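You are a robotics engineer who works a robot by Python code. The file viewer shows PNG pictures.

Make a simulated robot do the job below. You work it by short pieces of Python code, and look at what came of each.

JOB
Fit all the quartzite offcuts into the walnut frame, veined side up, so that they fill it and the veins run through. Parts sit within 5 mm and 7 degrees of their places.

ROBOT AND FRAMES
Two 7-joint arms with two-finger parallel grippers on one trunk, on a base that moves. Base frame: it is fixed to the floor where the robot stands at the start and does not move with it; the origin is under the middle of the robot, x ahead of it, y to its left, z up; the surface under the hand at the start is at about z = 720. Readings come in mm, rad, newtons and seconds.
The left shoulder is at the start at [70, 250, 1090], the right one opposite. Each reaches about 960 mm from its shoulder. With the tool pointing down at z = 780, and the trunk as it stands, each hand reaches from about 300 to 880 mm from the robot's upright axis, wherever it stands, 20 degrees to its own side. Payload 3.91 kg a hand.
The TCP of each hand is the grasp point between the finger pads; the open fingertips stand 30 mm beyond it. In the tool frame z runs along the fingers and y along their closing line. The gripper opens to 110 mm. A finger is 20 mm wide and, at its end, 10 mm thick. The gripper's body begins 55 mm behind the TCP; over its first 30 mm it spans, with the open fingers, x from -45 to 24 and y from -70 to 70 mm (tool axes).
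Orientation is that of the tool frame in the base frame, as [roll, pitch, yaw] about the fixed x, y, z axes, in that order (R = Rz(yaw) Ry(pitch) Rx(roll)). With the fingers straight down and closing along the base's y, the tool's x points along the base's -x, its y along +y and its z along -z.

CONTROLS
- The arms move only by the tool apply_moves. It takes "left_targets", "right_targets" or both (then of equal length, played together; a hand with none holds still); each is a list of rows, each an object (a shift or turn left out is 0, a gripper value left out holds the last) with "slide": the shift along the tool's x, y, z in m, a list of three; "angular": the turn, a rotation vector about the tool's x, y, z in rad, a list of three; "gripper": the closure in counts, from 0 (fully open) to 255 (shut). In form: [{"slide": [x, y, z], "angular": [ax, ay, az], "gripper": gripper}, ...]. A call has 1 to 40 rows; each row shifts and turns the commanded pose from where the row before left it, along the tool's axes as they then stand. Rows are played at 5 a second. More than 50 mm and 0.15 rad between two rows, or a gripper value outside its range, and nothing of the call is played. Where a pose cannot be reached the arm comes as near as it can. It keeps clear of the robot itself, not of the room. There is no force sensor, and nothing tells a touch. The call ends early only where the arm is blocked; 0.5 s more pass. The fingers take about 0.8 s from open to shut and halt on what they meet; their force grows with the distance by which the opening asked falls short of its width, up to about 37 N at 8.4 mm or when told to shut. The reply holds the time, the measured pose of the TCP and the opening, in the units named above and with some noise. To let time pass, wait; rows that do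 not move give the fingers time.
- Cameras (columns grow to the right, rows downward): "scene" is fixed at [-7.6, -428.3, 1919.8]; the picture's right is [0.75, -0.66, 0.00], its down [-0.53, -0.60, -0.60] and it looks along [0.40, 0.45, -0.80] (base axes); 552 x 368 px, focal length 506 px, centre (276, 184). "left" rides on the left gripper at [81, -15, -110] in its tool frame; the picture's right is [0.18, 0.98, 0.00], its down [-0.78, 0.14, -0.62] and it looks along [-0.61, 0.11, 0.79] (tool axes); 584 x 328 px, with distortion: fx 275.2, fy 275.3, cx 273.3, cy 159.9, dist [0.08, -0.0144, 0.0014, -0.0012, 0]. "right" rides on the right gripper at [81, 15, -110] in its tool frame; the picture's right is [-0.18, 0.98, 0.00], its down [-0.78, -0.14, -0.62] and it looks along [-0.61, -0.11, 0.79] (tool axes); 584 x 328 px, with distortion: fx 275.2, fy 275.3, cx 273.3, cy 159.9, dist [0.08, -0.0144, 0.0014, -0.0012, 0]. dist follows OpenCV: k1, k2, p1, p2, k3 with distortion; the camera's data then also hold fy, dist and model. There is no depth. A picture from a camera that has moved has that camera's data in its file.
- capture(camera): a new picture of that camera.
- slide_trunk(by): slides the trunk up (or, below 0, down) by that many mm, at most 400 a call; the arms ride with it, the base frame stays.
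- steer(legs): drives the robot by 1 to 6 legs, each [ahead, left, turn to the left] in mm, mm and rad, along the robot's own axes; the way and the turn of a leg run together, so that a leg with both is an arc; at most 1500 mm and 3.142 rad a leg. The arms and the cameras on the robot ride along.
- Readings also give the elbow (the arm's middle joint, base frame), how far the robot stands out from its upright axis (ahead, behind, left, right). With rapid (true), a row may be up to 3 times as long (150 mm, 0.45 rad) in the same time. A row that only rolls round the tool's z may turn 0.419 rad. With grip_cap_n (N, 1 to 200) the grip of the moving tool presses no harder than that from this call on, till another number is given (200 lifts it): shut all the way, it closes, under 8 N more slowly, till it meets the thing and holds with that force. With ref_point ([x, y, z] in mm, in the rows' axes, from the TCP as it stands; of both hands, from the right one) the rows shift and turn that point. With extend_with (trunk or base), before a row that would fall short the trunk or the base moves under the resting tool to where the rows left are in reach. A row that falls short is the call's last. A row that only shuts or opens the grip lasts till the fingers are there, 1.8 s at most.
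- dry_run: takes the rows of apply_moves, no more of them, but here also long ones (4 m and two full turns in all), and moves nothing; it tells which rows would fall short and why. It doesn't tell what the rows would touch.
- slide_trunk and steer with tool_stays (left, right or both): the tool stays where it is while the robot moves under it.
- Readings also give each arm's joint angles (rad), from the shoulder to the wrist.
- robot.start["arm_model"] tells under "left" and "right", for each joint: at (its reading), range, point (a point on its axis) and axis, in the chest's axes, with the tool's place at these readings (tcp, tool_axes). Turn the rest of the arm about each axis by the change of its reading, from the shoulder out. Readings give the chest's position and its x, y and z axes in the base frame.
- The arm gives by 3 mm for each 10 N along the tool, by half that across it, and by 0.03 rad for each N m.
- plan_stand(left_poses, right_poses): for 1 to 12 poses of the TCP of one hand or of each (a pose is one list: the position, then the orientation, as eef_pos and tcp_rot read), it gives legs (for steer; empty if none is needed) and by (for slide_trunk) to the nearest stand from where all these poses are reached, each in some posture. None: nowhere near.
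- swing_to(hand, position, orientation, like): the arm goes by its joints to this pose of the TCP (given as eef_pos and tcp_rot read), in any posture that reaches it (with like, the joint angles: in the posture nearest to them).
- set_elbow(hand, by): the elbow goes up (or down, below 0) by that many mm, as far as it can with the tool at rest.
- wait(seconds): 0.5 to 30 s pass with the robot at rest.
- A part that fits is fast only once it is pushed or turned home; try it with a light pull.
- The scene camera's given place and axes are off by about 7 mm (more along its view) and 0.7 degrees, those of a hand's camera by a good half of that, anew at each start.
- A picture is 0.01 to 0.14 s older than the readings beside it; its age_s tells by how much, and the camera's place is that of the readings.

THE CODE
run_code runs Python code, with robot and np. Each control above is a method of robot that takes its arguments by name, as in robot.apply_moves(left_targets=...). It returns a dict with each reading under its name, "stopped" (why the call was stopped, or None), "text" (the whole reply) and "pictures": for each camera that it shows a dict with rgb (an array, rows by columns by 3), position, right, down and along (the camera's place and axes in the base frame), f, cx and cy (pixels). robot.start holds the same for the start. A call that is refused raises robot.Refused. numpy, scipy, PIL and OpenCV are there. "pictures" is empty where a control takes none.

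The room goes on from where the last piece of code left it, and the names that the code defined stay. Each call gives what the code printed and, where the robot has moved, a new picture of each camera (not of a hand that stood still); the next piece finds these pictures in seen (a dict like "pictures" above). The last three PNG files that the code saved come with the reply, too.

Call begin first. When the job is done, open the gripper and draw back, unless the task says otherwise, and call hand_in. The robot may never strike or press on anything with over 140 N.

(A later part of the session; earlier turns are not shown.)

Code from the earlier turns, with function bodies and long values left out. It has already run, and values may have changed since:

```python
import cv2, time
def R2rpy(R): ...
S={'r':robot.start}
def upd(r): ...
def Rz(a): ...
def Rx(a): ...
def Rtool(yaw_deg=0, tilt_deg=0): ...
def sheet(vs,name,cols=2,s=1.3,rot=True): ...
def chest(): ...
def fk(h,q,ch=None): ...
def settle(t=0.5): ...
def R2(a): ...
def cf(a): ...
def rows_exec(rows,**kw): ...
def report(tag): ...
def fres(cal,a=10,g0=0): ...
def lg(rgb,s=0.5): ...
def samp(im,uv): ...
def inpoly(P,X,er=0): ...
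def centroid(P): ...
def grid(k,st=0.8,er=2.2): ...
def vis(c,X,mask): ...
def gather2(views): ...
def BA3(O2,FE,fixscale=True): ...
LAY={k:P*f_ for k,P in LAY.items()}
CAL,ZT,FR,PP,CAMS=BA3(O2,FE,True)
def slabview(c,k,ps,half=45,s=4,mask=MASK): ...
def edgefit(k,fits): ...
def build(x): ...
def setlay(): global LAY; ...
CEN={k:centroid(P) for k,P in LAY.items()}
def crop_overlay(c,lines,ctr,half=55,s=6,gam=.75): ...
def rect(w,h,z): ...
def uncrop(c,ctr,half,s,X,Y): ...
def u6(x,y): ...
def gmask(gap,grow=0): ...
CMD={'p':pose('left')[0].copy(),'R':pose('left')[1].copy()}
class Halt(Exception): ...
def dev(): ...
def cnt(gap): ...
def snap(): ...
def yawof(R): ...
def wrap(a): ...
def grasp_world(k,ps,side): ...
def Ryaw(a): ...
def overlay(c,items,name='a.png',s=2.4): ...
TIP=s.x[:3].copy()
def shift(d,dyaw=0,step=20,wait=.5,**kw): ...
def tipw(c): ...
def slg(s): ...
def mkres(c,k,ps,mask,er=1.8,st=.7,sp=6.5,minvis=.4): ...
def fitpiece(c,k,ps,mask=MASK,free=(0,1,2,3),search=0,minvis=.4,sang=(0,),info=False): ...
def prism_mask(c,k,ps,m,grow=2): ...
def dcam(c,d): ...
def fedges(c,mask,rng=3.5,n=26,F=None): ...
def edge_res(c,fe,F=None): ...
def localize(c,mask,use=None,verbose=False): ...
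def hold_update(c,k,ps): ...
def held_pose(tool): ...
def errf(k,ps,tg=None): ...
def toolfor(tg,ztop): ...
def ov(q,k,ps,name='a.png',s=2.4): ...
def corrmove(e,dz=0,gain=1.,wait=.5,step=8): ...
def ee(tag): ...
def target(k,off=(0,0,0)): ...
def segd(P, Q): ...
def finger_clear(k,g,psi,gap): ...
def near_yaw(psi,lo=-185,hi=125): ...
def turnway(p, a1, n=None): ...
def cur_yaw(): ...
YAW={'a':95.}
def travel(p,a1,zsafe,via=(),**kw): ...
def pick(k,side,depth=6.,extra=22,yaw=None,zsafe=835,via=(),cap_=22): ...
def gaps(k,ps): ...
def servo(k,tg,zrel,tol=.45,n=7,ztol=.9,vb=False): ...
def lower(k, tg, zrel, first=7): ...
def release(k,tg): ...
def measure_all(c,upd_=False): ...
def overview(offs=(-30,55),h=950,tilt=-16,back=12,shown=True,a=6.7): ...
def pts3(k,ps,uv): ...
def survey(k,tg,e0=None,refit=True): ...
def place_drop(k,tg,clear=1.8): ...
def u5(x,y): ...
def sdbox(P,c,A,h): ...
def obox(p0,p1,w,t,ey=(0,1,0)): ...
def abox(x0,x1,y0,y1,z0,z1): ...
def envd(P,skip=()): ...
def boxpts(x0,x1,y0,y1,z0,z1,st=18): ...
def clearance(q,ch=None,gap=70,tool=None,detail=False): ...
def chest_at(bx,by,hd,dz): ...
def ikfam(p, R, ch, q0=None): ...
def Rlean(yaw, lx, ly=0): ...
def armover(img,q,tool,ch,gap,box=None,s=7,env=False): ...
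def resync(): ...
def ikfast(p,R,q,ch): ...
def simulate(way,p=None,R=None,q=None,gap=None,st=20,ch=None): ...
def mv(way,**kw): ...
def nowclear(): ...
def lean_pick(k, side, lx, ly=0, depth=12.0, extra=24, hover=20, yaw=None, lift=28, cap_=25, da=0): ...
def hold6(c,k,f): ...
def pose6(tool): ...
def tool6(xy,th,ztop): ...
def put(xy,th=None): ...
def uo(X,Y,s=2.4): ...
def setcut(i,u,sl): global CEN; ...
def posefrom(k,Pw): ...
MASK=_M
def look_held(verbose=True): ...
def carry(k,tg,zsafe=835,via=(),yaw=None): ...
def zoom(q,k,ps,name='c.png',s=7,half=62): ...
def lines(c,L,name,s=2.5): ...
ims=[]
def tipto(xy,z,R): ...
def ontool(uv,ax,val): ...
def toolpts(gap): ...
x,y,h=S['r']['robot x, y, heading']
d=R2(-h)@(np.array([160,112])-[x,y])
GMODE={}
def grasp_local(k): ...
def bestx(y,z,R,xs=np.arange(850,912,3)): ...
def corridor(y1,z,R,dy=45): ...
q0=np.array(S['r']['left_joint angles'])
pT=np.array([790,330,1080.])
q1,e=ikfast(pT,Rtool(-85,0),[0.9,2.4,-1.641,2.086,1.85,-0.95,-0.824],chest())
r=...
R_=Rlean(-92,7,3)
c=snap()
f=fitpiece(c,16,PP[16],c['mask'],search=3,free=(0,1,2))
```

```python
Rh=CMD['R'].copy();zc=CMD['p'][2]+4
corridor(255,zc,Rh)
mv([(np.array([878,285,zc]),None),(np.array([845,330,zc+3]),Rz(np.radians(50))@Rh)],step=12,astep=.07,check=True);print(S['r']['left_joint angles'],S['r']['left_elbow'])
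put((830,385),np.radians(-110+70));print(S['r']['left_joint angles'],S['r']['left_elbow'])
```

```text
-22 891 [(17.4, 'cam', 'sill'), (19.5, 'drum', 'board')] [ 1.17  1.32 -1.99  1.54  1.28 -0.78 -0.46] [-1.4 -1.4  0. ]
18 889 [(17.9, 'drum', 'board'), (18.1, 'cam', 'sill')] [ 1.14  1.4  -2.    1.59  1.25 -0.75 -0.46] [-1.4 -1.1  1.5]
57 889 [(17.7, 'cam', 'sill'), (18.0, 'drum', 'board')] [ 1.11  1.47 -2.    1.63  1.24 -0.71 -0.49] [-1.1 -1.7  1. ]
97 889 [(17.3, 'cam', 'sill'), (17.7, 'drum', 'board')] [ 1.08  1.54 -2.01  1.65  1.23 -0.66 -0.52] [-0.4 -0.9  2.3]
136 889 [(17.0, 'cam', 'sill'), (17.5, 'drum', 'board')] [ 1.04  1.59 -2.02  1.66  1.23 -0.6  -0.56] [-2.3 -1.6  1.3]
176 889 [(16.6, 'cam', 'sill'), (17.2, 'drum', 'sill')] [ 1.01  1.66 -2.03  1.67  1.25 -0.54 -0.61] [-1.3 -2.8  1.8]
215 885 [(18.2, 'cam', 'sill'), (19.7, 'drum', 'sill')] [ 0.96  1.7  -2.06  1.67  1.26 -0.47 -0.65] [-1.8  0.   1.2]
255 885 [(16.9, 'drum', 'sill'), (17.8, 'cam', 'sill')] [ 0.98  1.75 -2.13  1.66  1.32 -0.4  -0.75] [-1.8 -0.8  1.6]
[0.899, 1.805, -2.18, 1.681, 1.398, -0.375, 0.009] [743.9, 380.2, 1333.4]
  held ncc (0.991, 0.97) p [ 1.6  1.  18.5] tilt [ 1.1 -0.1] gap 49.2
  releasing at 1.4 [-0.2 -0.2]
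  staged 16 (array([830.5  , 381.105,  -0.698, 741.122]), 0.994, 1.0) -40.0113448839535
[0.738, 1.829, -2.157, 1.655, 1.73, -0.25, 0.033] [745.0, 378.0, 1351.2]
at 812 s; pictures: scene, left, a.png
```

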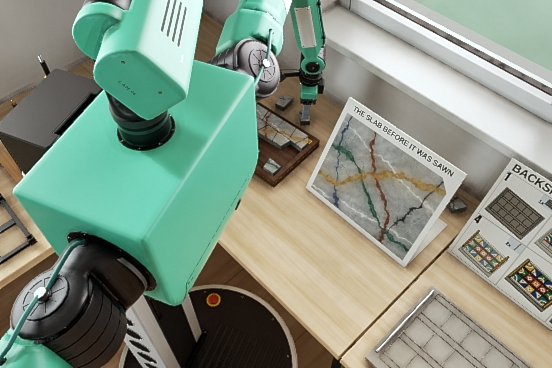

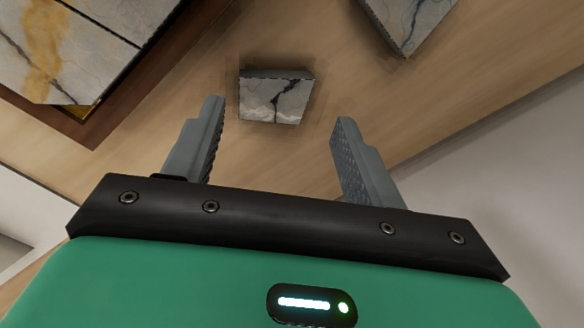

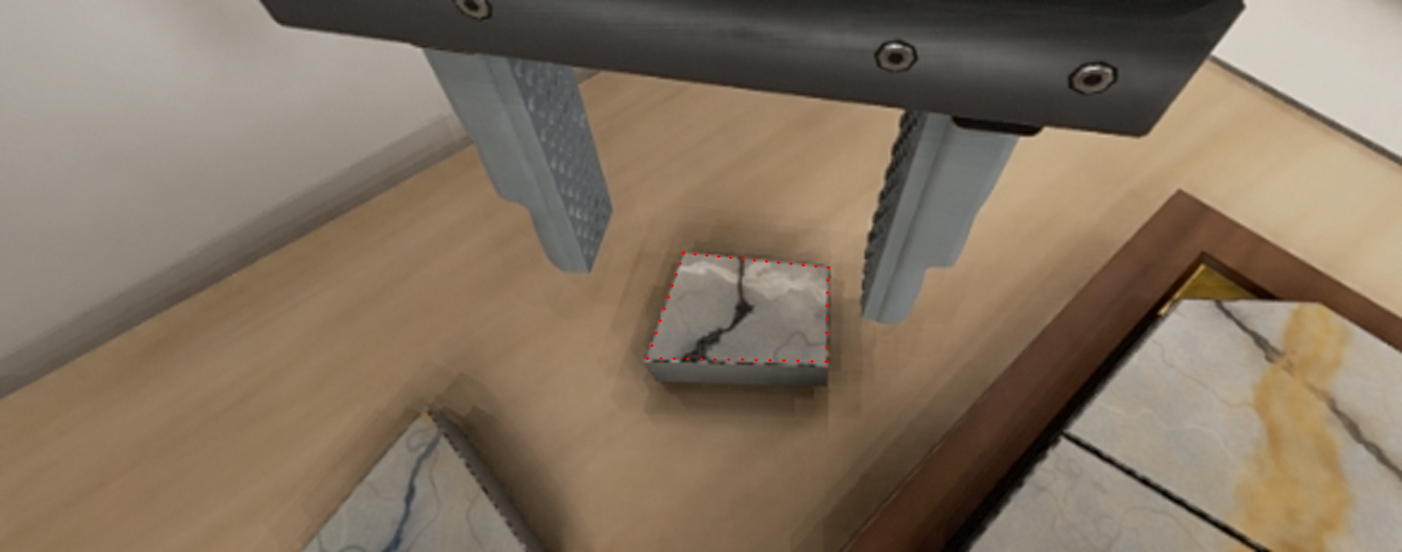

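```python
R_=Rlean(-95,7,3);rows_exec([{'gripper':cnt(62)}])
mv([(np.array([850,320,795.]),Rlean(-60,4,7)),(np.array([878,280,792.]),R_)],step=15,astep=.06,check=True);print(nowclear()[:2],S['r']['left_joint angles'],S['r']['left_elbow'])
if S['r']['left_joint angles'][5]>-.2: raise Halt('posture')
corridor(-110,788,R_)
c=snap();f=fitpiece(c,17,PP[17],c['mask'],search=3,free=(0,1,2));print(f);PP[17]=f[0];overlay(c,[(pts3(17,f[0],LAY[17]),(255,0,0))]);
g,psi,w=grasp_world(17,PP[17],1)
for lx in (7,8,9,10):
    for ly in (2,-4):
        R=Rlean(np.degrees(psi),lx,ly);o=[]
        for dz in (17,-11):
            p=g+[0,0,dz]-R@TIP;qq,e=ikfast(p,R,S['r']['left_joint angles'],chest());o.append(clearance(qq,chest(),60,(p,R),True)[:2])
        print(lx,ly,o)
```

```text
[(24.9, 'drum', 'sill'), (33.3, 'flange', 'sill')] [0.635, 1.745, -1.892, 1.667, 1.297, -0.311, -0.337] [761.4, 351.3, 1331.8]
237 887 [(16.9, 'drum', 'sill'), (25.5, 'flange', 'sill')] [ 0.66  1.7  -1.82  1.66  1.3  -0.41 -0.32] [-1.1 -0.4  1.2]
193 887 [(19.1, 'drum', 'sill'), (21.1, 'fore', 'board')] [ 0.68  1.66 -1.76  1.67  1.26 -0.5  -0.26] [ 0.2 -0.2  2.3]
150 889 [(17.5, 'drum', 'board'), (18.7, 'drum', 'sill')] [ 0.71  1.61 -1.71  1.67  1.24 -0.6  -0.22] [-1.  -2.6  1.2]
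107 891 [(17.9, 'drum', 'sill'), (19.2, 'drum', 'board')] [ 0.74  1.56 -1.66  1.66  1.23 -0.68 -0.2 ] [-0.3 -1.5  2. ]
63 891 [(19.2, 'drum', 'board'), (19.3, 'drum', 'sill')] [ 0.76  1.49 -1.61  1.63  1.22 -0.76 -0.17] [-2.6 -1.3  1.8]
20 891 [(19.0, 'drum', 'board'), (20.7, 'drum', 'sill')] [ 0.84  1.41 -1.64  1.59  1.23 -0.82 -0.15] [-2.1 -1.6  0.9]
-23 893 [(19.5, 'drum', 'sill'), (20.2, 'drum', 'board')] [ 0.87  1.33 -1.6   1.53  1.23 -0.89 -0.15] [ 0.  -0.6  0.9]
-67 893 [(19.7, 'drum', 'board'), (20.5, 'drum', 'sill')] [ 0.93  1.25 -1.62  1.48  1.24 -0.94 -0.14] [-2.4 -1.3  3.1]
-110 895 [(19.0, 'drum', 'sill'), (20.3, 'drum', 'board')] [ 0.96  1.16 -1.59  1.39  1.26 -0.99 -0.16] [ 0.  -1.1  0.7]
(array([ 908.04 , -146.708,    2.889,  740.383]), 0.987, 1.0)
7 2 [[(10.3, 'drum', 'sill'), (17.5, 'flange', 'sill')], [(11.9, 'drum', 'sill'), (15.0, 'fore', 'board')]]
7 -4 [[(10.1, 'drum', 'sill'), (17.5, 'flange', 'sill')], [(11.8, 'drum', 'sill'), (16.5, 'fore', 'board')]]
8 2 [[(14.3, 'drum', 'sill'), (18.7, 'body', 'card2')], [(12.5, 'fore', 'board'), (16.6, 'drum', 'sill')]]
8 -4 [[(14.2, 'drum', 'sill'), (20.3, 'flange', 'sill')], [(13.8, 'fore', 'board'), (16.7, 'drum', 'sill')]]
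9 2 [[(17.7, 'body', 'card2'), (18.3, 'drum', 'sill')], [(9.8, 'fore', 'board'), (20.4, 'drum', 'board')]]
9 -4 [[(18.2, 'drum', 'sill'), (20.3, 'drum', 'board')], [(11.0, 'fore', 'board'), (20.8, 'drum', 'board')]]
10 2 [[(16.5, 'fore', 'board'), (16.7, 'drum', 'board')], [(7.0, 'fore', 'board'), (17.4, 'drum', 'board')]]
10 -4 [[(16.7, 'drum', 'board'), (17.2, 'fore', 'board')], [(8.2, 'fore', 'board'), (17.9, 'drum', 'board')]]
at 827 s; pictures: scene, left, a.png
```

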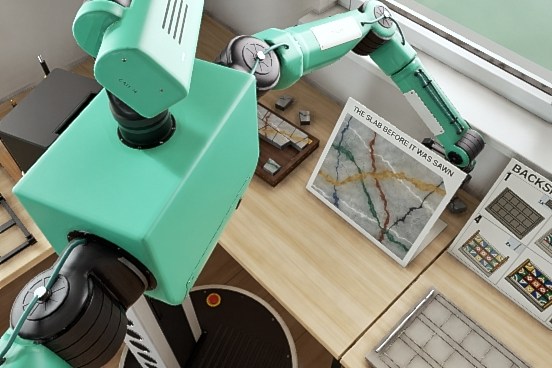

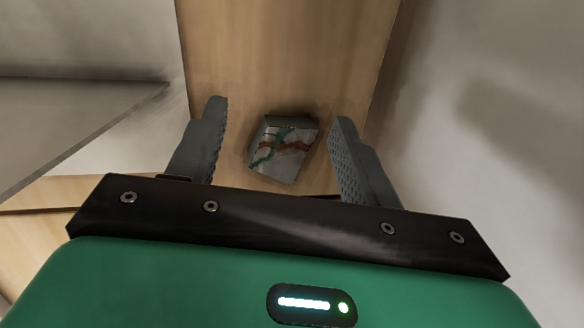

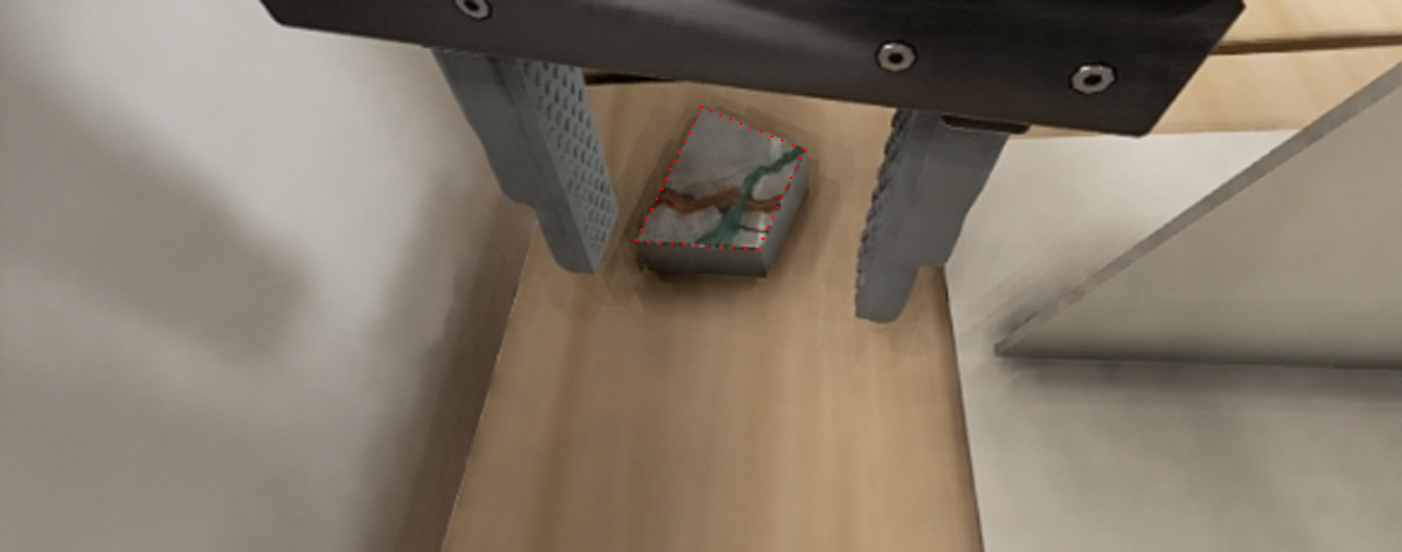

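```python
lean_pick(17,1,8,-3,depth=11,extra=22,lift=24,hover=15);print(nowclear(),S['r']['left_joint angles'])
```

```text
hover [(14.5, 'drum', 'sill'), (21.1, 'flange', 'sill'), (23.2, 'fore', 'board'), (23.8, 'drum', 'board')]
  before closing [-0.3  0.7 -1.2] [(15.0, 'fore', 'board'), (16.3, 'drum', 'sill'), (24.6, 'fore', 'sill'), (24.9, 'fing', 'foot')]
  gap 39.8 w 37.4
  held ncc (0.989, 0.94) p [ 2.1  2.2 17.9] tilt [1.  0.5] gap 39.8
[(13.7, 'drum', 'sill'), (22.0, 'flange', 'sill'), (22.9, 'fore', 'board'), (24.0, 'drum', 'board')] [0.974, 1.121, -1.607, 1.333, 1.264, -0.883, -0.353]
at 834 s; pictures: scene, left, b.png, a.png
```

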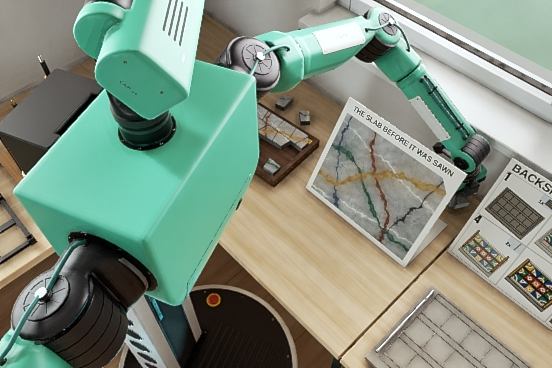

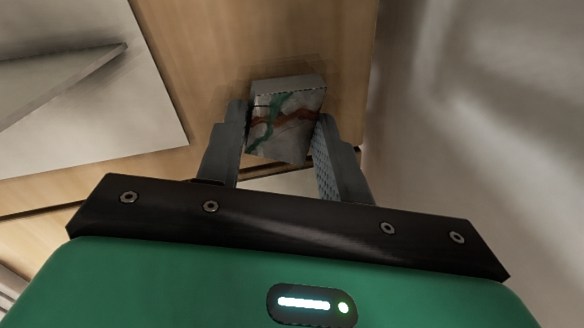

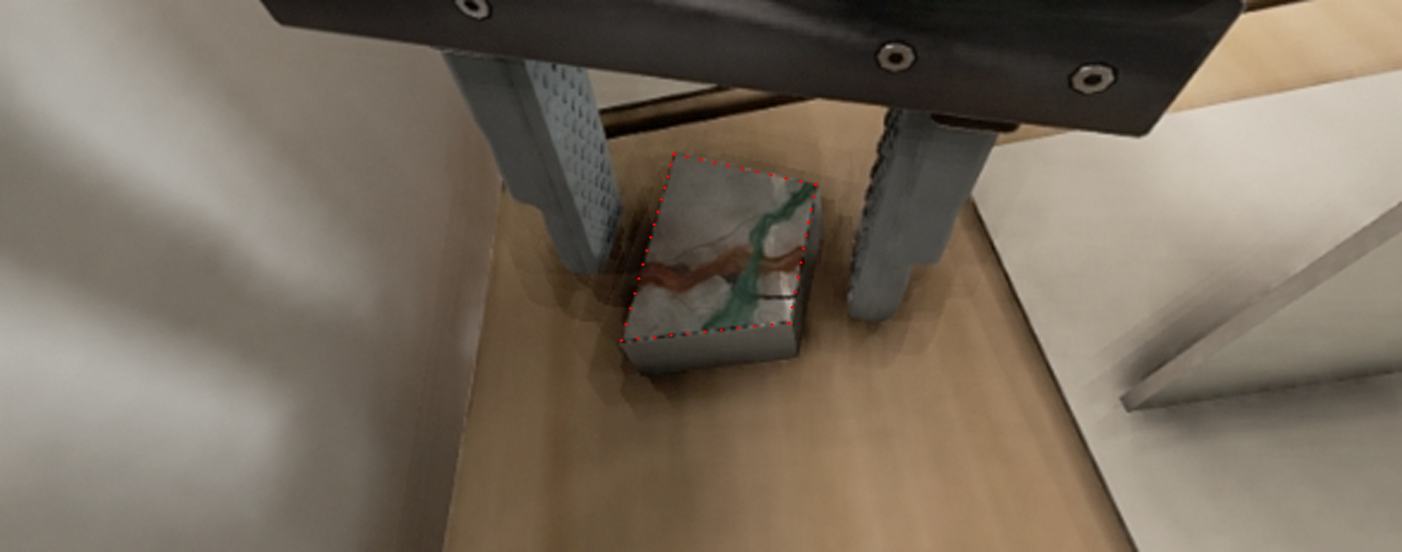

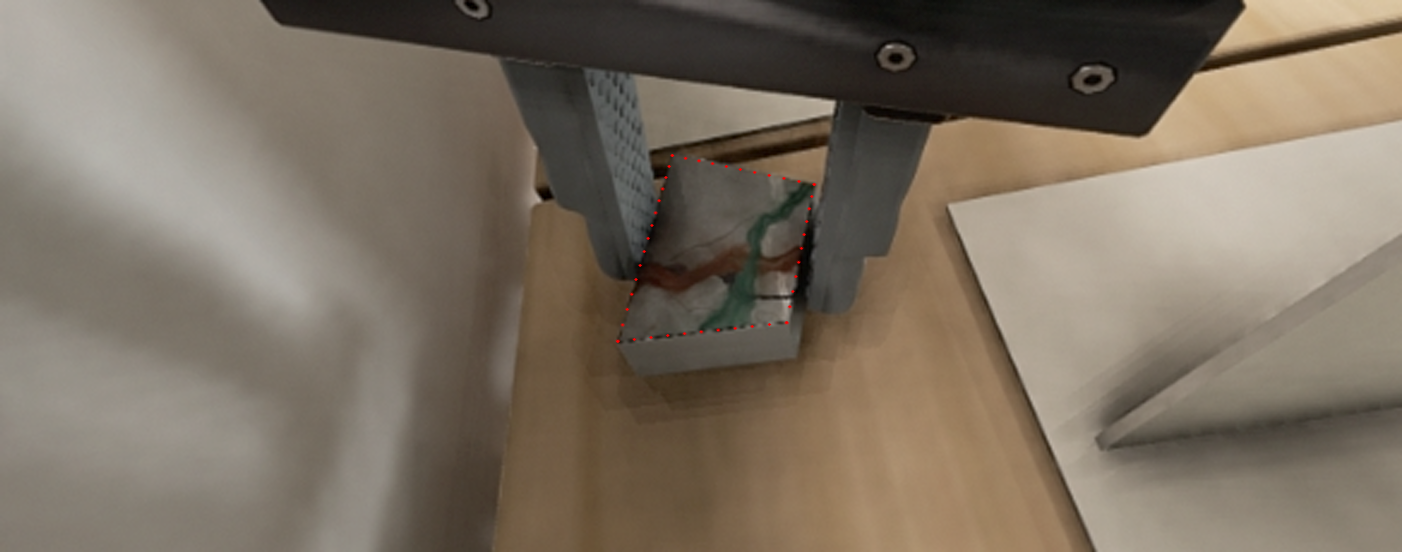

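```python
Rh=Rx(np.radians(5))@CMD['R'];zc=CMD['p'][2]+7
corridor(255,zc,Rh)
mv([(np.array([880,280,zc]),None),(np.array([850,300,zc+2]),Rz(np.radians(45))@Rh)],step=12,astep=.07,check=True);print(S['r']['left_joint angles'],S['r']['left_elbow'])
put((836,290),np.radians(165.5+70));print(S['r']['left_joint angles'],S['r']['left_elbow'])
```

```text
-99 896 [(19.3, 'drum', 'board'), (20.7, 'fore', 'board')] [ 0.96  1.19 -1.62  1.43  1.23 -0.96 -0.32] [-1.2 -1.6  1.4]
-55 896 [(19.9, 'drum', 'sill'), (20.3, 'drum', 'board')] [ 0.92  1.28 -1.62  1.5   1.22 -0.91 -0.32] [-2.8 -2.   2.6]
-11 896 [(19.1, 'drum', 'sill'), (20.9, 'drum', 'board')] [ 0.87  1.36 -1.63  1.56  1.21 -0.85 -0.33] [-1.7 -1.4  1.6]
34 894 [(19.7, 'drum', 'board'), (20.1, 'drum', 'sill')] [ 0.83  1.44 -1.64  1.61  1.19 -0.79 -0.33] [-2.2 -2.8  2.8]
78 894 [(19.1, 'drum', 'sill'), (20.0, 'drum', 'board')] [ 0.78  1.51 -1.66  1.64  1.19 -0.71 -0.35] [-2.6 -1.7  1.6]
122 892 [(18.4, 'drum', 'board'), (20.0, 'drum', 'sill')] [ 0.73  1.58 -1.69  1.67  1.19 -0.62 -0.36] [-3.2 -0.3  1.9]
166 892 [(18.3, 'drum', 'board'), (18.4, 'drum', 'sill')] [ 0.68  1.63 -1.72  1.67  1.21 -0.53 -0.4 ] [-2.8  0.1  1.6]
211 890 [(18.9, 'drum', 'sill'), (24.5, 'drum', 'board')] [ 0.64  1.68 -1.77  1.67  1.22 -0.43 -0.43] [-2.1  2.1  0.4]
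255 890 [(16.6, 'drum', 'sill'), (24.5, 'flange', 'sill')] [ 0.65  1.72 -1.85  1.66  1.28 -0.34 -0.51] [-3.2 -1.3  2.9]
[0.766, 1.751, -2.039, 1.702, 1.25, -0.393, 0.276] [758.6, 361.9, 1330.7]
  held ncc (0.99, 0.96) p [ 2.1  2.2 18. ] tilt [3.7 4.4] gap 39.8
  releasing at 0.4 [-0.1 -0.2]
  staged 17 (array([833.484, 289.215,  -2.164, 742.347]), 0.992, 1.0) -124.0084545875322
[0.822, 1.792, -2.058, 1.803, 1.033, -0.447, 0.922] [749.8, 370.1, 1339.3]
at 856 s; pictures: scene, left, a.png
```

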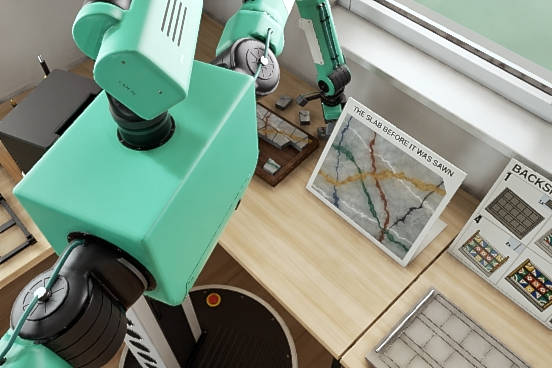

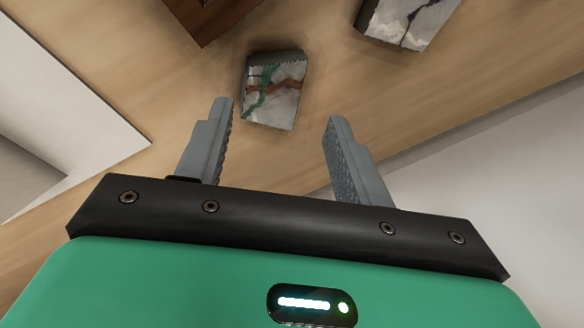

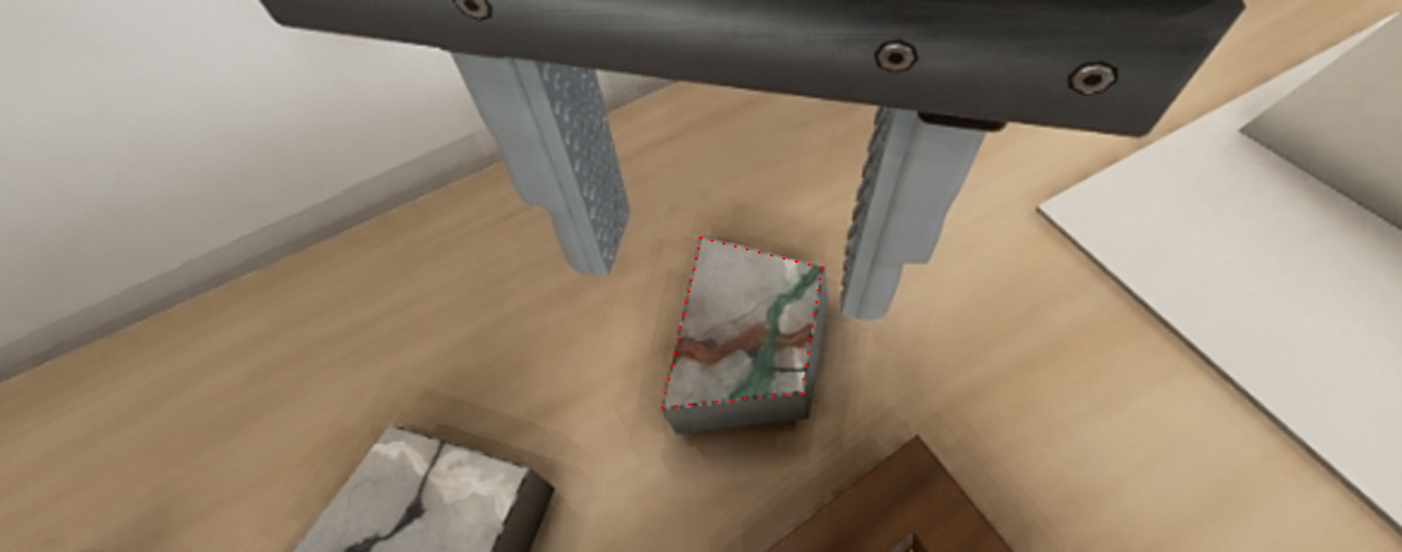

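```python
mv([((800,320,850),Rtool(-50,0)),((770,320,1060),Rtool(-70,0)),((770,280,1100),None),((755,-30,1170),Rtool(-90,0))],step=25,astep=.08,check=True);print(S['r']['left_joint angles'],S['r']['left_elbow'])
x,y,h=S['r']['robot x, y, heading'];h2=np.radians(-15);d=R2(-h2)@(np.array([110,115])-[x,y])
r=upd(robot.steer(legs=[[0,0,float(h2-h)],[float(d[0]),float(d[1]),0]]));print(r['stopped'])
r=upd(robot.slide_trunk(by=-120));print(r['text']);resync()
```

```text
Traceback (most recent call last):
  File "code100", line 2, in <module>
    mv([((800,320,850),Rtool(-50,0)),((770,320,1060),Rtool(-70,0)),((770,280,1100),None),((755,-30,1170),Rtool(-90,0))],step=25,astep=.08,check=True);print(S['r']['left_joint angles'],S['r']['left_elbow'])
    ~~^^^^^^^^^^^^^^^^^^^^^^^^^^^^^^^^^^^^^^^^^^^^^^^^^^^^^^^^^^^^^^^^^^^^^^^^^^^^^^^^^^^^^^^^^^^^^^^^^^^^^^^^^^^^^^^^^^^^^^^^^^^^^^^^^^^^^^^^^^^^^^^
  File "code65", line 23, in mv
    _mv(way,**kw)
    ~~~^^^^^^^^^^
  File "code41", line 19, in mv
    if np.linalg.norm(e)>7: raise Halt(f'off by {e}')
                            ^^^^^^^^^^^^^^^^^^^^^^^^^
Halt: off by [-6.7 -1.6  3.2]
at 863 s; pictures: scene, left
```

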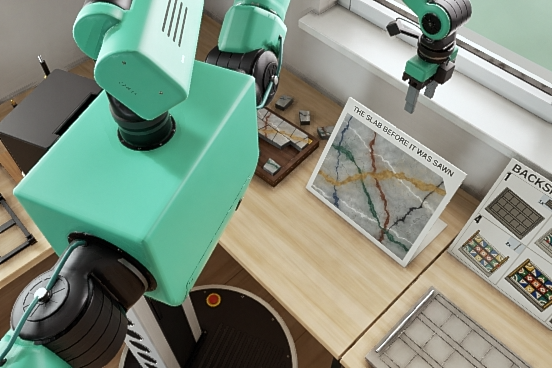

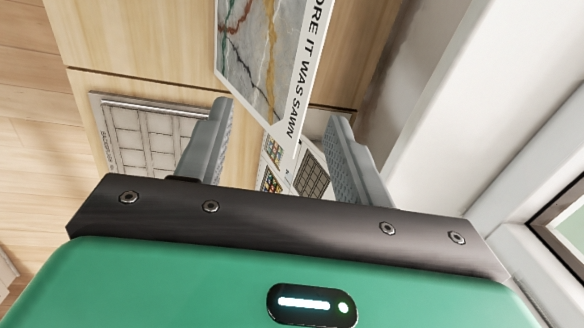

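```python
print(dev(),S['r']['left_joint angles'],S['r']['left_elbow'])
x,y,h=S['r']['robot x, y, heading'];h2=np.radians(-15);d=R2(-h2)@(np.array([110,115])-[x,y])
r=upd(robot.steer(legs=[[0,0,float(h2-h)],[float(d[0]),float(d[1]),0]]));print(r['stopped'])
r=upd(robot.slide_trunk(by=-120));print(r['text']);resync()
```

```text
(array([-6.7, -1.6,  3.2]), array([-0.11, -0.21,  0.3 ])) [0.206, 2.079, -0.325, 2.208, 1.934, -1.215, 0.003] [723.5, 320.9, 1483.2]
None
time: 868.5
left_eef_pos: [589.3, 479.9, 1052.2]
left_tcp_rot: [3.138, 0.002, 2.469]
left_finger_gap: 55.7
left_joint angles: [0.206, 2.082, -0.325, 2.206, 1.937, -1.213, 0.002]
left_elbow: [300.1, 682.1, 1363.8]
right_eef_pos: [334.5, -379.0, 1174.3]
right_tcp_rot: [3.131, 0.062, 2.574]
right_finger_gap: 110.1
right_joint angles: [1.92, 1.56, -1.274, 2.285, -1.169, 2.004, -2.0]
right_elbow: [44.0, -542.8, 1186.0]
trunk travel left (down, up): [-610.0, 330.0]
robot x, y, heading: [108.4, 108.6, -0.237]
stands out: [430.0, 290.0, 686.0, 723.0]
chest position: [112.5, 108.9, 1176.0]
chest axes: [[0.9714, -0.2376, -0.0016], [0.2376, 0.9714, 0.0], [0.0015, -0.0004, 1.0]]
resync [ 589.796  479.245 1052.411] -38.53630869292708 [108.4, 108.6, -0.237]
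at 869 s; pictures: scene, right, left
```

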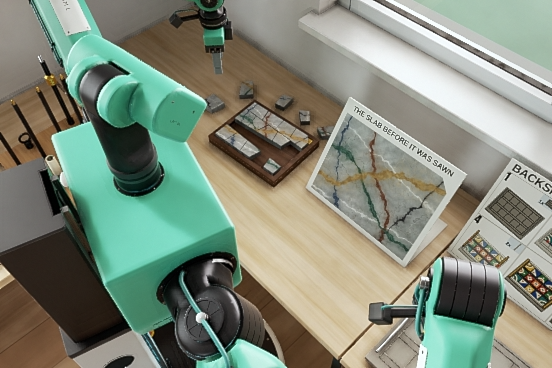

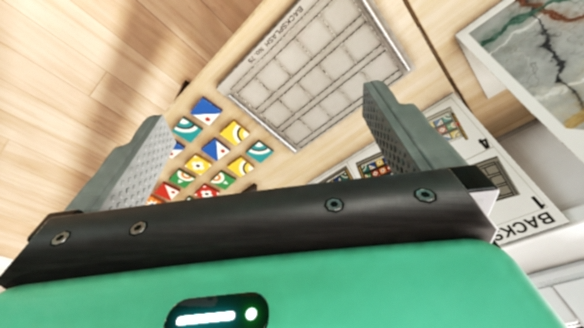

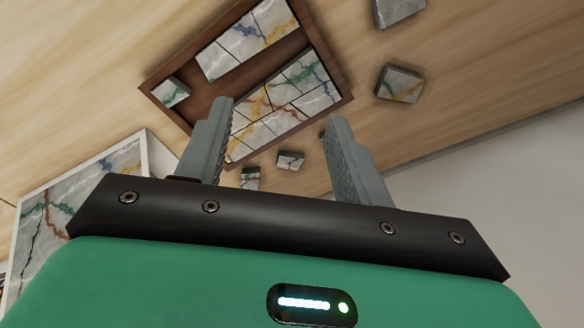

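```python
q0=np.array(S['r']['left_joint angles']);pT=np.array([620,420,1050.]);RT=Rtool(0,0)
q1,e=ikfast(pT,RT,[1.6,1.3,-1.6,2.1,1.6,-1.5,.8],chest());print(q1,e,fk('left',q1)[2][3])
print([(fk('left',q0+(q1-q0)*t)[0].round().tolist(),round(clearance(q0+(q1-q0)*t))) for t in np.linspace(0,1,6)])
r=upd(robot.swing_to(hand='left',position=[float(v) for v in pT],orientation=[float(v) for v in R2rpy(RT)],like=[float(v) for v in q1]));print(r['stopped'],r['left_joint angles'],r['left_elbow'])
settle(.5);CMD['p']=pT.copy();CMD['R']=RT;YAW['a']=0.;print(dev())
q=overview();print(dev())
GMODE.clear()
```

```text
[ 1.716  1.468 -1.539  2.162  1.685 -1.709  0.942] 7.87987326632142e-05 [ 388.63   704.493 1186.765]
[([587.0, 478.0, 1055.0], 306), ([577.0, 498.0, 1045.0], 315), ([577.0, 493.0, 1031.0], 312), ([586.0, 471.0, 1023.0], 296), ([602.0, 444.0, 1029.0], 266), ([620.0, 420.0, 1050.0], 243)]
None [1.419, 1.466, -1.241, 2.176, 1.658, -1.728, 0.955] [389.2, 705.5, 1185.1]
(array([ 1.5, -1.6,  0.2]), array([0.26, 0.12, 0.21]))
d [ 0.2 -0.5  0.1 -0.1 -0.1 -0.1] sd [0.41 0.38 0.3 ] edges [12 26 21  0] rms 0.1 pcs  [0, 4, 5, 7, 8, 9, 10, 12, 13, 14]
d [-1.4 -0.2 -0.1  0.   0.6  0.1] sd [0.38 0.36 0.28] edges [22 16 19  8] rms 0.2 pcs  [2, 4, 5, 7, 8, 10, 11, 12, 13, 14]
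5 err [-0.04  0.11 -0.09] change [-0.    0.01  0.05] spread [0.01 0.03]
4 err [-0.49 -0.21 -0.06] change [-0.02  0.04  0.05] spread [0.01 0.04]
7 err [-0.39 -0.15  0.05] change [-0.08  0.06  0.  ] spread [0.01 0.09]
11 err [ 0.22  0.3  -0.2 ] change [-0.12  0.2  -0.05] spread [0. 0.]
10 err [0.59 0.11 0.13] change [-0.13  0.47 -0.13] spread [0.04 0.26]
13 err [ 1.4  -0.48  0.13] change [-0.13  0.06  0.08] spread [0.02 0.25]
12 err [-0.2  -0.08  0.23] change [-0.06  0.05  0.01] spread [0.06 0.18]
8 err [ 0.16 -0.49 -0.15] change [-0.11  0.07  0.06] spread [0.02 0.2 ]
0 err [ 0.39 -0.51  0.15] change [ 0.02 -0.13  0.05] spread [0. 0.]
9 err [ 0.16 -0.18 -0.06] change [-0.    0.03  0.08] spread [0. 0.]
2 err [-0.58 -0.3  -0.03] change [-0.16  0.1   0.09] spread [0. 0.]
14 err [-0.32  0.2   0.16] change [-0.07  0.04  0.18] spread [0.06 0.23]
5 {4: 1.4, 'wall': 1.0}; 4 {5: 1.4, 7: 1.9, 'wall': 0.8}; 7 {4: 1.9, 'wall': 0.9}; 11 {10: 1.6, 14: 1.9, 'wall': 0.8}; 10 {11: 1.6, 13: 1.3, 8: 2.6, 14: 1.8, 'wall': 1.0}; 13 {10: 1.3, 12: 1.6, 8: 2.1, 0: 3.0, 'wall': 1.6}; 12 {13: 1.6, 8: 2.2, 0: 1.7, 9: 1.5}; 8 {10: 2.6, 13: 2.1, 12: 2.2, 14: 1.5}; 0 {13: 3.0, 12: 1.7, 9: 1.6, 'wall': 1.6}; 9 {12: 1.5, 0: 1.6, 'wall': 1.3}; 2 {'wall': 0.7}; 14 {11: 1.9, 10: 1.8, 8: 1.5}; (array([-0.1, -1. ,  0.5]), array([ 0.1 , -0.1 ,  0.15]))
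at 880 s; pictures: scene, left, ov.png
```

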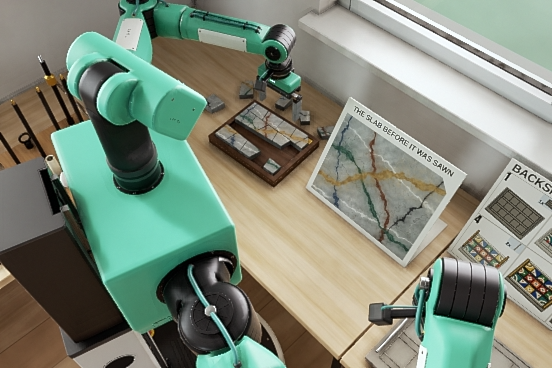

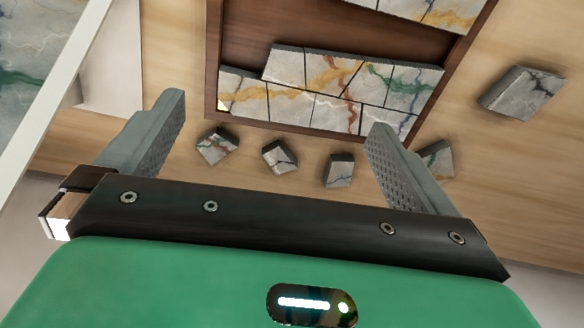

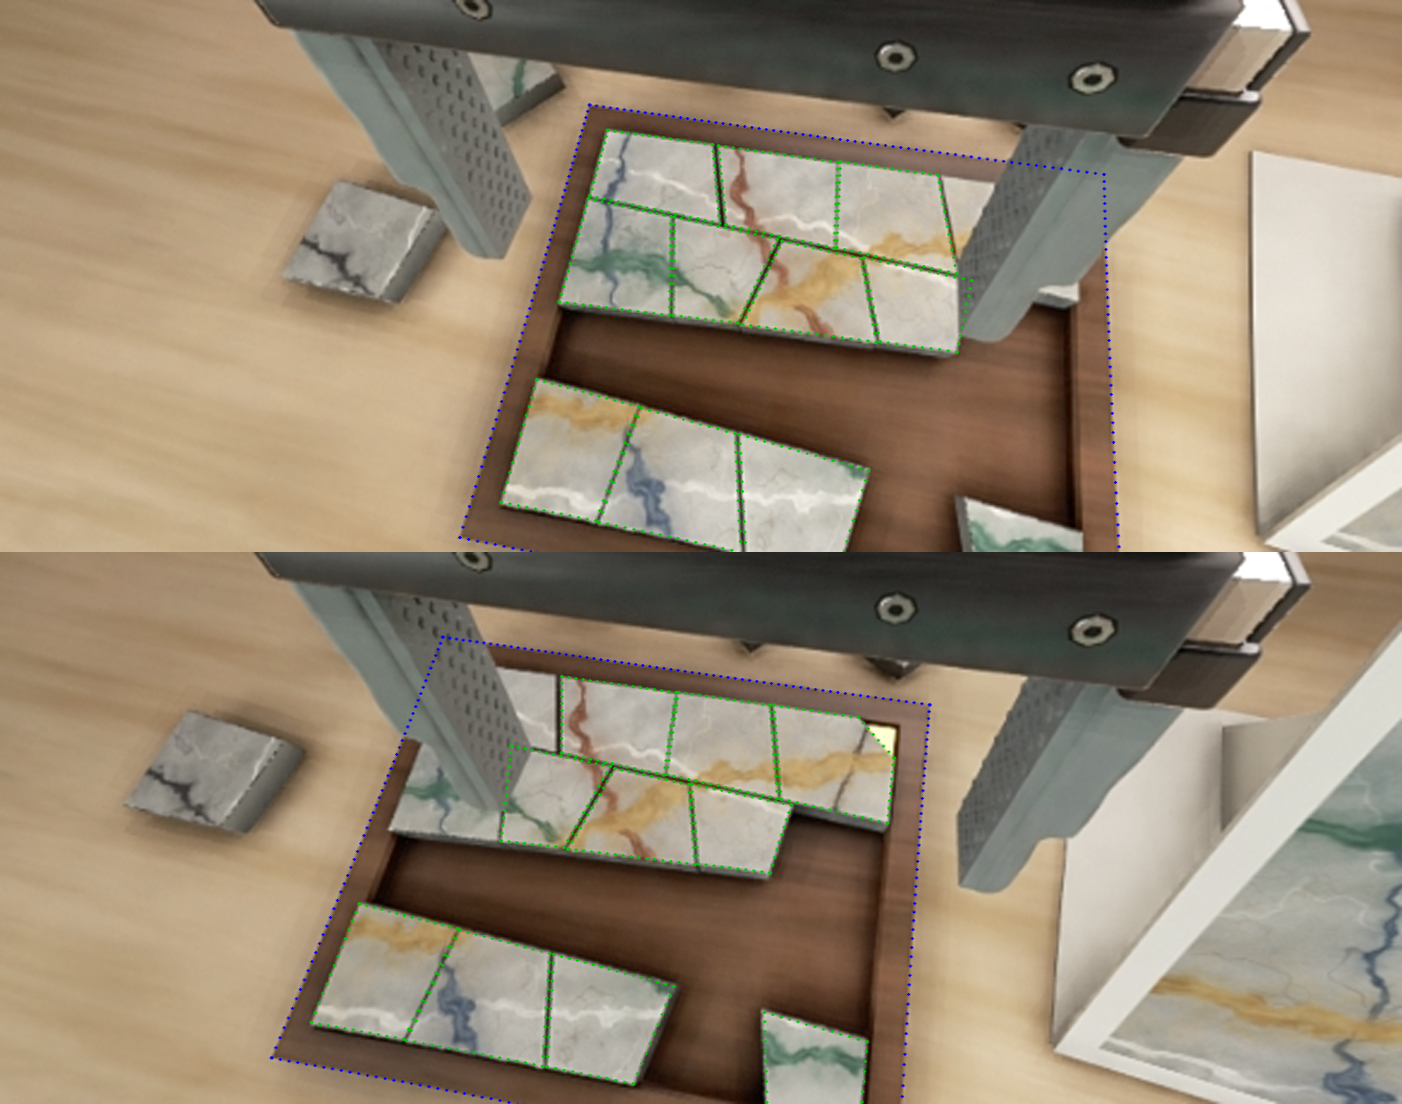

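```python
rows_exec([{'gripper':cnt(90)}]);NEW2={};FIT2={}
def closeviews(k,yaws,z=800,zsafe=830):
    fits=[]
    for i,a in enumerate(yaws):
        p=np.r_[PP[k][:2],z]
        if i==0:
            travel(np.r_[p[:2]-([25,0] if p[0]>800 else [0,0]),zsafe],a,zsafe)
        cur_yaw();mv(turnway(p,a),wait=.5,check=True,step=25);YAW['a']=a
        c=snap();f=fitpiece(c,k,PP[k],c['mask'],search=3);fits.append((c,f[0]));print(k,a,f)
    PP[k]=np.r_[np.mean([f[1] for f in fits],0)[:3],ZT];FIT2[k]=fits
    global MASK
    _M=MASK;MASK=c['mask'];NEW2[k]=edgefit(k,fits);MASK=_M;print('  new-old',(NEW2[k]-LAY[k]).round(1).tolist())
    if PP[k][0]>800: mv([(CMD['p']+[-25,0,15],None)])
for k,ys in ((17,(-50,-5,35)),(16,(40,-5,-50)),(15,(-45,0,45)),(1,(70,10,-60)),(3,(-70,0,70)),(6,(90,10,-70))): closeviews(k,ys)
ims=[]
for k in FIT2:
    for c,ps in FIT2[k][::2]:
        a=slabview(c,k,ps,40,5);a=np.clip(a*(150/np.median(a[160:240,160:240])),0,255).astype(np.uint8)
        for P,col in ((LAY[k],(0,0,255)),(NEW2[k],(255,0,0))):
            P=np.vstack([np.linspace(P[i],P[(i+1)%4],5) for i in range(4)])
            for q_ in np.c_[(P[:,0]-CEN[k][0]+40)*5-.5,(CEN[k][1]+40-P[:,1])*5-.5]: cv2.circle(a,tuple(np.round(q_*16).astype(int)),18,col,-1,cv2.LINE_AA,4)
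        ims.append(a)
sheet(ims,'a.png',cols=4,s=1.15,rot=False)
```

```text
17 -50 (array([833.204, 289.161,  -2.168, 741.362]), 0.993, 1.0)
17 -5 (array([834.291, 289.946,  -2.167, 740.35 ]), 0.993, 1.0)
Traceback (most recent call last):
  File "code103", line 15, in <module>
    for k,ys in ((17,(-50,-5,35)),(16,(40,-5,-50)),(15,(-45,0,45)),(1,(70,10,-60)),(3,(-70,0,70)),(6,(90,10,-70))): closeviews(k,ys)
                                                                                                                    ~~~~~~~~~~^^^^^^
  File "code103", line 9, in closeviews
    cur_yaw();mv(turnway(p,a),wait=.5,check=True,step=25);YAW['a']=a
              ~~^^^^^^^^^^^^^^^^^^^^^^^^^^^^^^^^^^^^^^^^^
  File "code65", line 22, in mv
    if w_[0]<GUARD['thr']: raise Halt(f'clearance {w_}')
                           ^^^^^^^^^^^^^^^^^^^^^^^^^^^^^
Halt: clearance (8.5, 'cam', 'board', array([833., 289., 800.]))
at 887 s; pictures: scene, left
```

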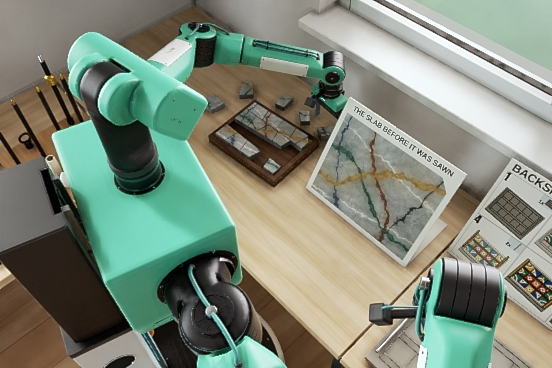

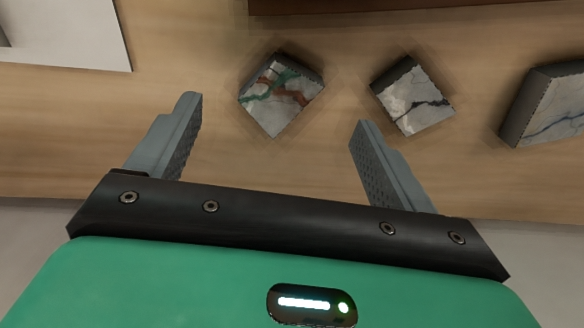

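```python
print(nowclear(), cur_yaw())
closeviews(17,(-5,-38,-70))
print(PP[17])
```

```text
[(41.4, 'drum', 'sill'), (54.3, 'drum', 'board'), (58.2, 'flange', 'sill'), (63.6, 'body', 'board')] -5.0
17 -5 (array([833.629, 289.064,  -2.166, 741.194]), 0.994, 1.0)
17 -38 (array([834.22 , 288.323,  -2.166, 741.228]), 0.992, 1.0)
17 -70 (array([833.968, 288.305,  -2.168, 740.63 ]), 0.993, 1.0)
  new-old [[-0.4, -0.0], [-0.6, 0.1], [-0.1, 0.4], [-0.9, 0.0]]
[833.939 288.564  -2.167 740.383]
at 895 s; pictures: scene, left
```

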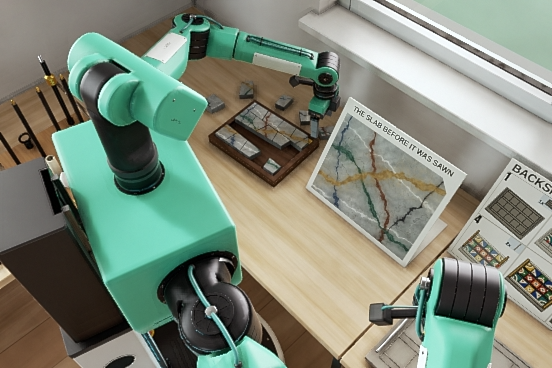

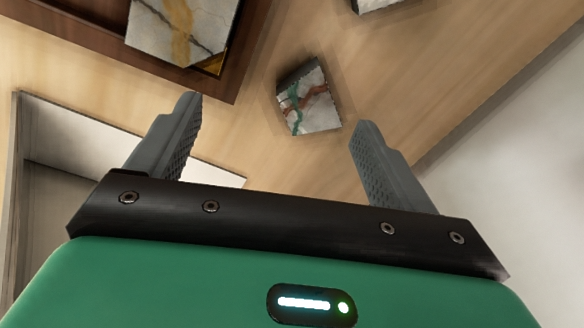

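```python
closeviews(16,(-50,-5,40))
closeviews(15,(45,0,-45))
for k in (17,16,15): print(k,LAY[k].round(1).tolist(),CEN[k].round(1))
```

```text
16 -50 (array([829.092, 383.326,  -0.699, 740.738]), 0.994, 1.0)
16 -5 (array([828.502, 381.936,  -0.698, 739.423]), 0.992, 1.0)
16 40 (array([828.927, 382.686,  -0.699, 742.463]), 0.992, 1.0)
  new-old [[0.1, 0.5], [-0.1, 0.3], [0.3, -1.1], [-0.6, 0.1]]
15 45 (array([826.151, 479.277,   1.844, 740.916]), 0.989, 1.0)
15 0 (array([826.055, 478.777,   1.843, 740.961]), 0.988, 1.0)
15 -45 (array([827.252, 479.828,   1.843, 740.619]), 0.991, 1.0)
  new-old [[0.2, 0.5], [-0.2, 0.1], [0.6, 0.0], [0.0, 0.2]]
17 [[35.5, -50.2], [72.9, -52.9], [79.8, -88.9], [26.7, -88.9]] [ 53.4 -71.3]
16 [[74.7, 37.8], [118.8, 35.0], [118.8, 7.2], [69.5, 4.9]] [94.8 21. ]
15 [[-118.8, -5.3], [-69.6, -3.1], [-65.2, -41.3], [-118.8, -37.5]] [-92.4 -22.1]
at 913 s; pictures: scene, left
```

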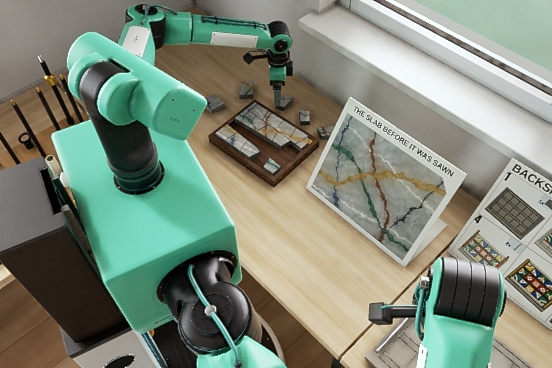

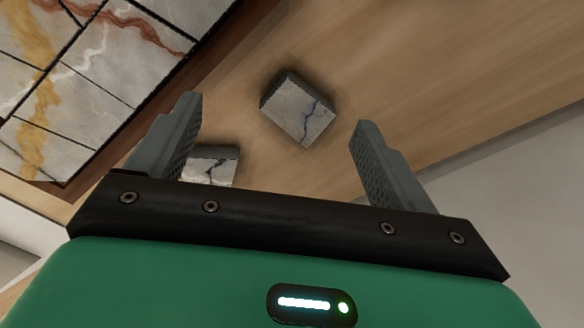

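```python
closeviews(1,(-50,10,70))
closeviews(3,(70,0,-70))
closeviews(6,(-60,10,80))
for k in (1,3,6): print(k,LAY[k].round(1).tolist(),CEN[k].round(1))
```

```text
1 -50 (array([775.044, 608.357,  -0.732, 739.796]), 0.995, 1.0)
1 10 (array([775.384, 608.496,  -0.733, 740.173]), 0.995, 1.0)
1 70 (array([773.054, 608.766,  -0.733, 740.063]), 0.996, 1.0)
  new-old [[-0.5, -0.0], [0.2, -0.4], [-1.0, -0.2], [0.1, 0.0]]
3 70 (array([648.165, 632.862,   1.538, 740.852]), 0.992, 1.0)
3 0 (array([649.066, 633.833,   1.537, 740.22 ]), 0.993, 1.0)
3 -70 (array([648.71 , 634.333,   1.538, 740.57 ]), 0.995, 1.0)
  new-old [[-0.1, -0.1], [-0.1, -0.3], [-0.1, -0.2], [-1.1, -0.1]]
6 -60 (array([437.962, 598.715,   1.784, 742.679]), 0.994, 1.0)
6 10 (array([437.032, 599.417,   1.786, 741.208]), 0.994, 1.0)
6 80 (array([437.452, 597.53 ,   1.786, 740.842]), 0.995, 1.0)
  new-old [[0.2, -0.0], [-0.2, -0.2], [0.0, 0.3], [-1.2, 0.2]]
1 [[-67.9, -3.0], [-2.2, -0.0], [2.8, -46.2], [-63.5, -41.4]] [-31.7 -22.7]
3 [[63.4, 3.0], [118.8, 5.5], [118.8, -54.5], [68.5, -50.9]] [ 92.8 -23.8]
6 [[-0.5, 0.0], [61.7, 2.9], [66.8, -50.8], [4.5, -46.3]] [ 33.9 -23.5]
at 943 s; pictures: scene, left
```

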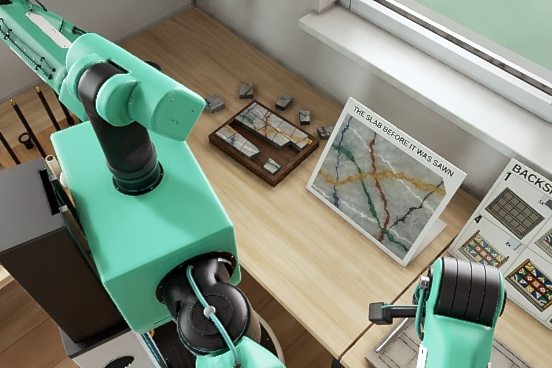

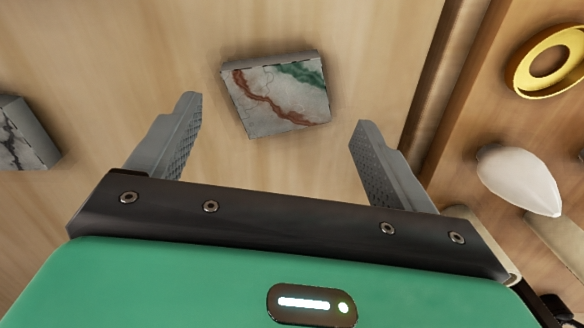

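```python
LAY0={k:LAY[k].copy() for k in LAY}
for k in NEW2: LAY[k]=.45*LAY0[k]+.55*NEW2[k]
for k in (17,16,15,1,6,3): print(k,gaps(k,target(k)))
print(grasp_world(17,PP[17],1), grasp_world(17,target(17),1))
print(cur_yaw())
travel([600,520,850],10,850)
travel([790,320,830],-36,830,via=[(740,400)])
pick(17,1,depth=5.5,zsafe=805)
```

```text
17 {7: 1.7, 2: 1.2, 'wall': 1.1}
16 {11: 2.0, 14: 1.9, 'wall': 1.0}
15 {5: 1.8, 4: 2.2, 9: 1.5, 'wall': 1.2}
1 {4: 2.1, 7: 2.0, 12: 1.9, 8: 1.7, 9: 1.8}
6 {7: 2.2, 8: 1.4, 14: 1.8}
3 {2: 2.1, 14: 1.8, 'wall': 1.2}
(array([833.276, 287.653, 740.383]), np.float64(-0.6290261054880775), np.float64(37.254069459216325)) (array([597.014, 329.045, 762.75 ]), np.float64(1.6543582240526746), np.float64(37.254069459216325))
80.00000000000003
pick 17 yaw -36 clear (np.float64(12.2), 'frame')
  before closing [-0.1  0.9 -0.5] q [1.187, 0.773, -1.527, 1.307, 1.36, -1.285, 0.168]
  held gap 38.4 w 37.3 ncc 0.986 p [ 2.   1.2 23.6] depth 4.8 tilt [-0.5  1. ]
at 959 s; pictures: scene, left, a.png
```

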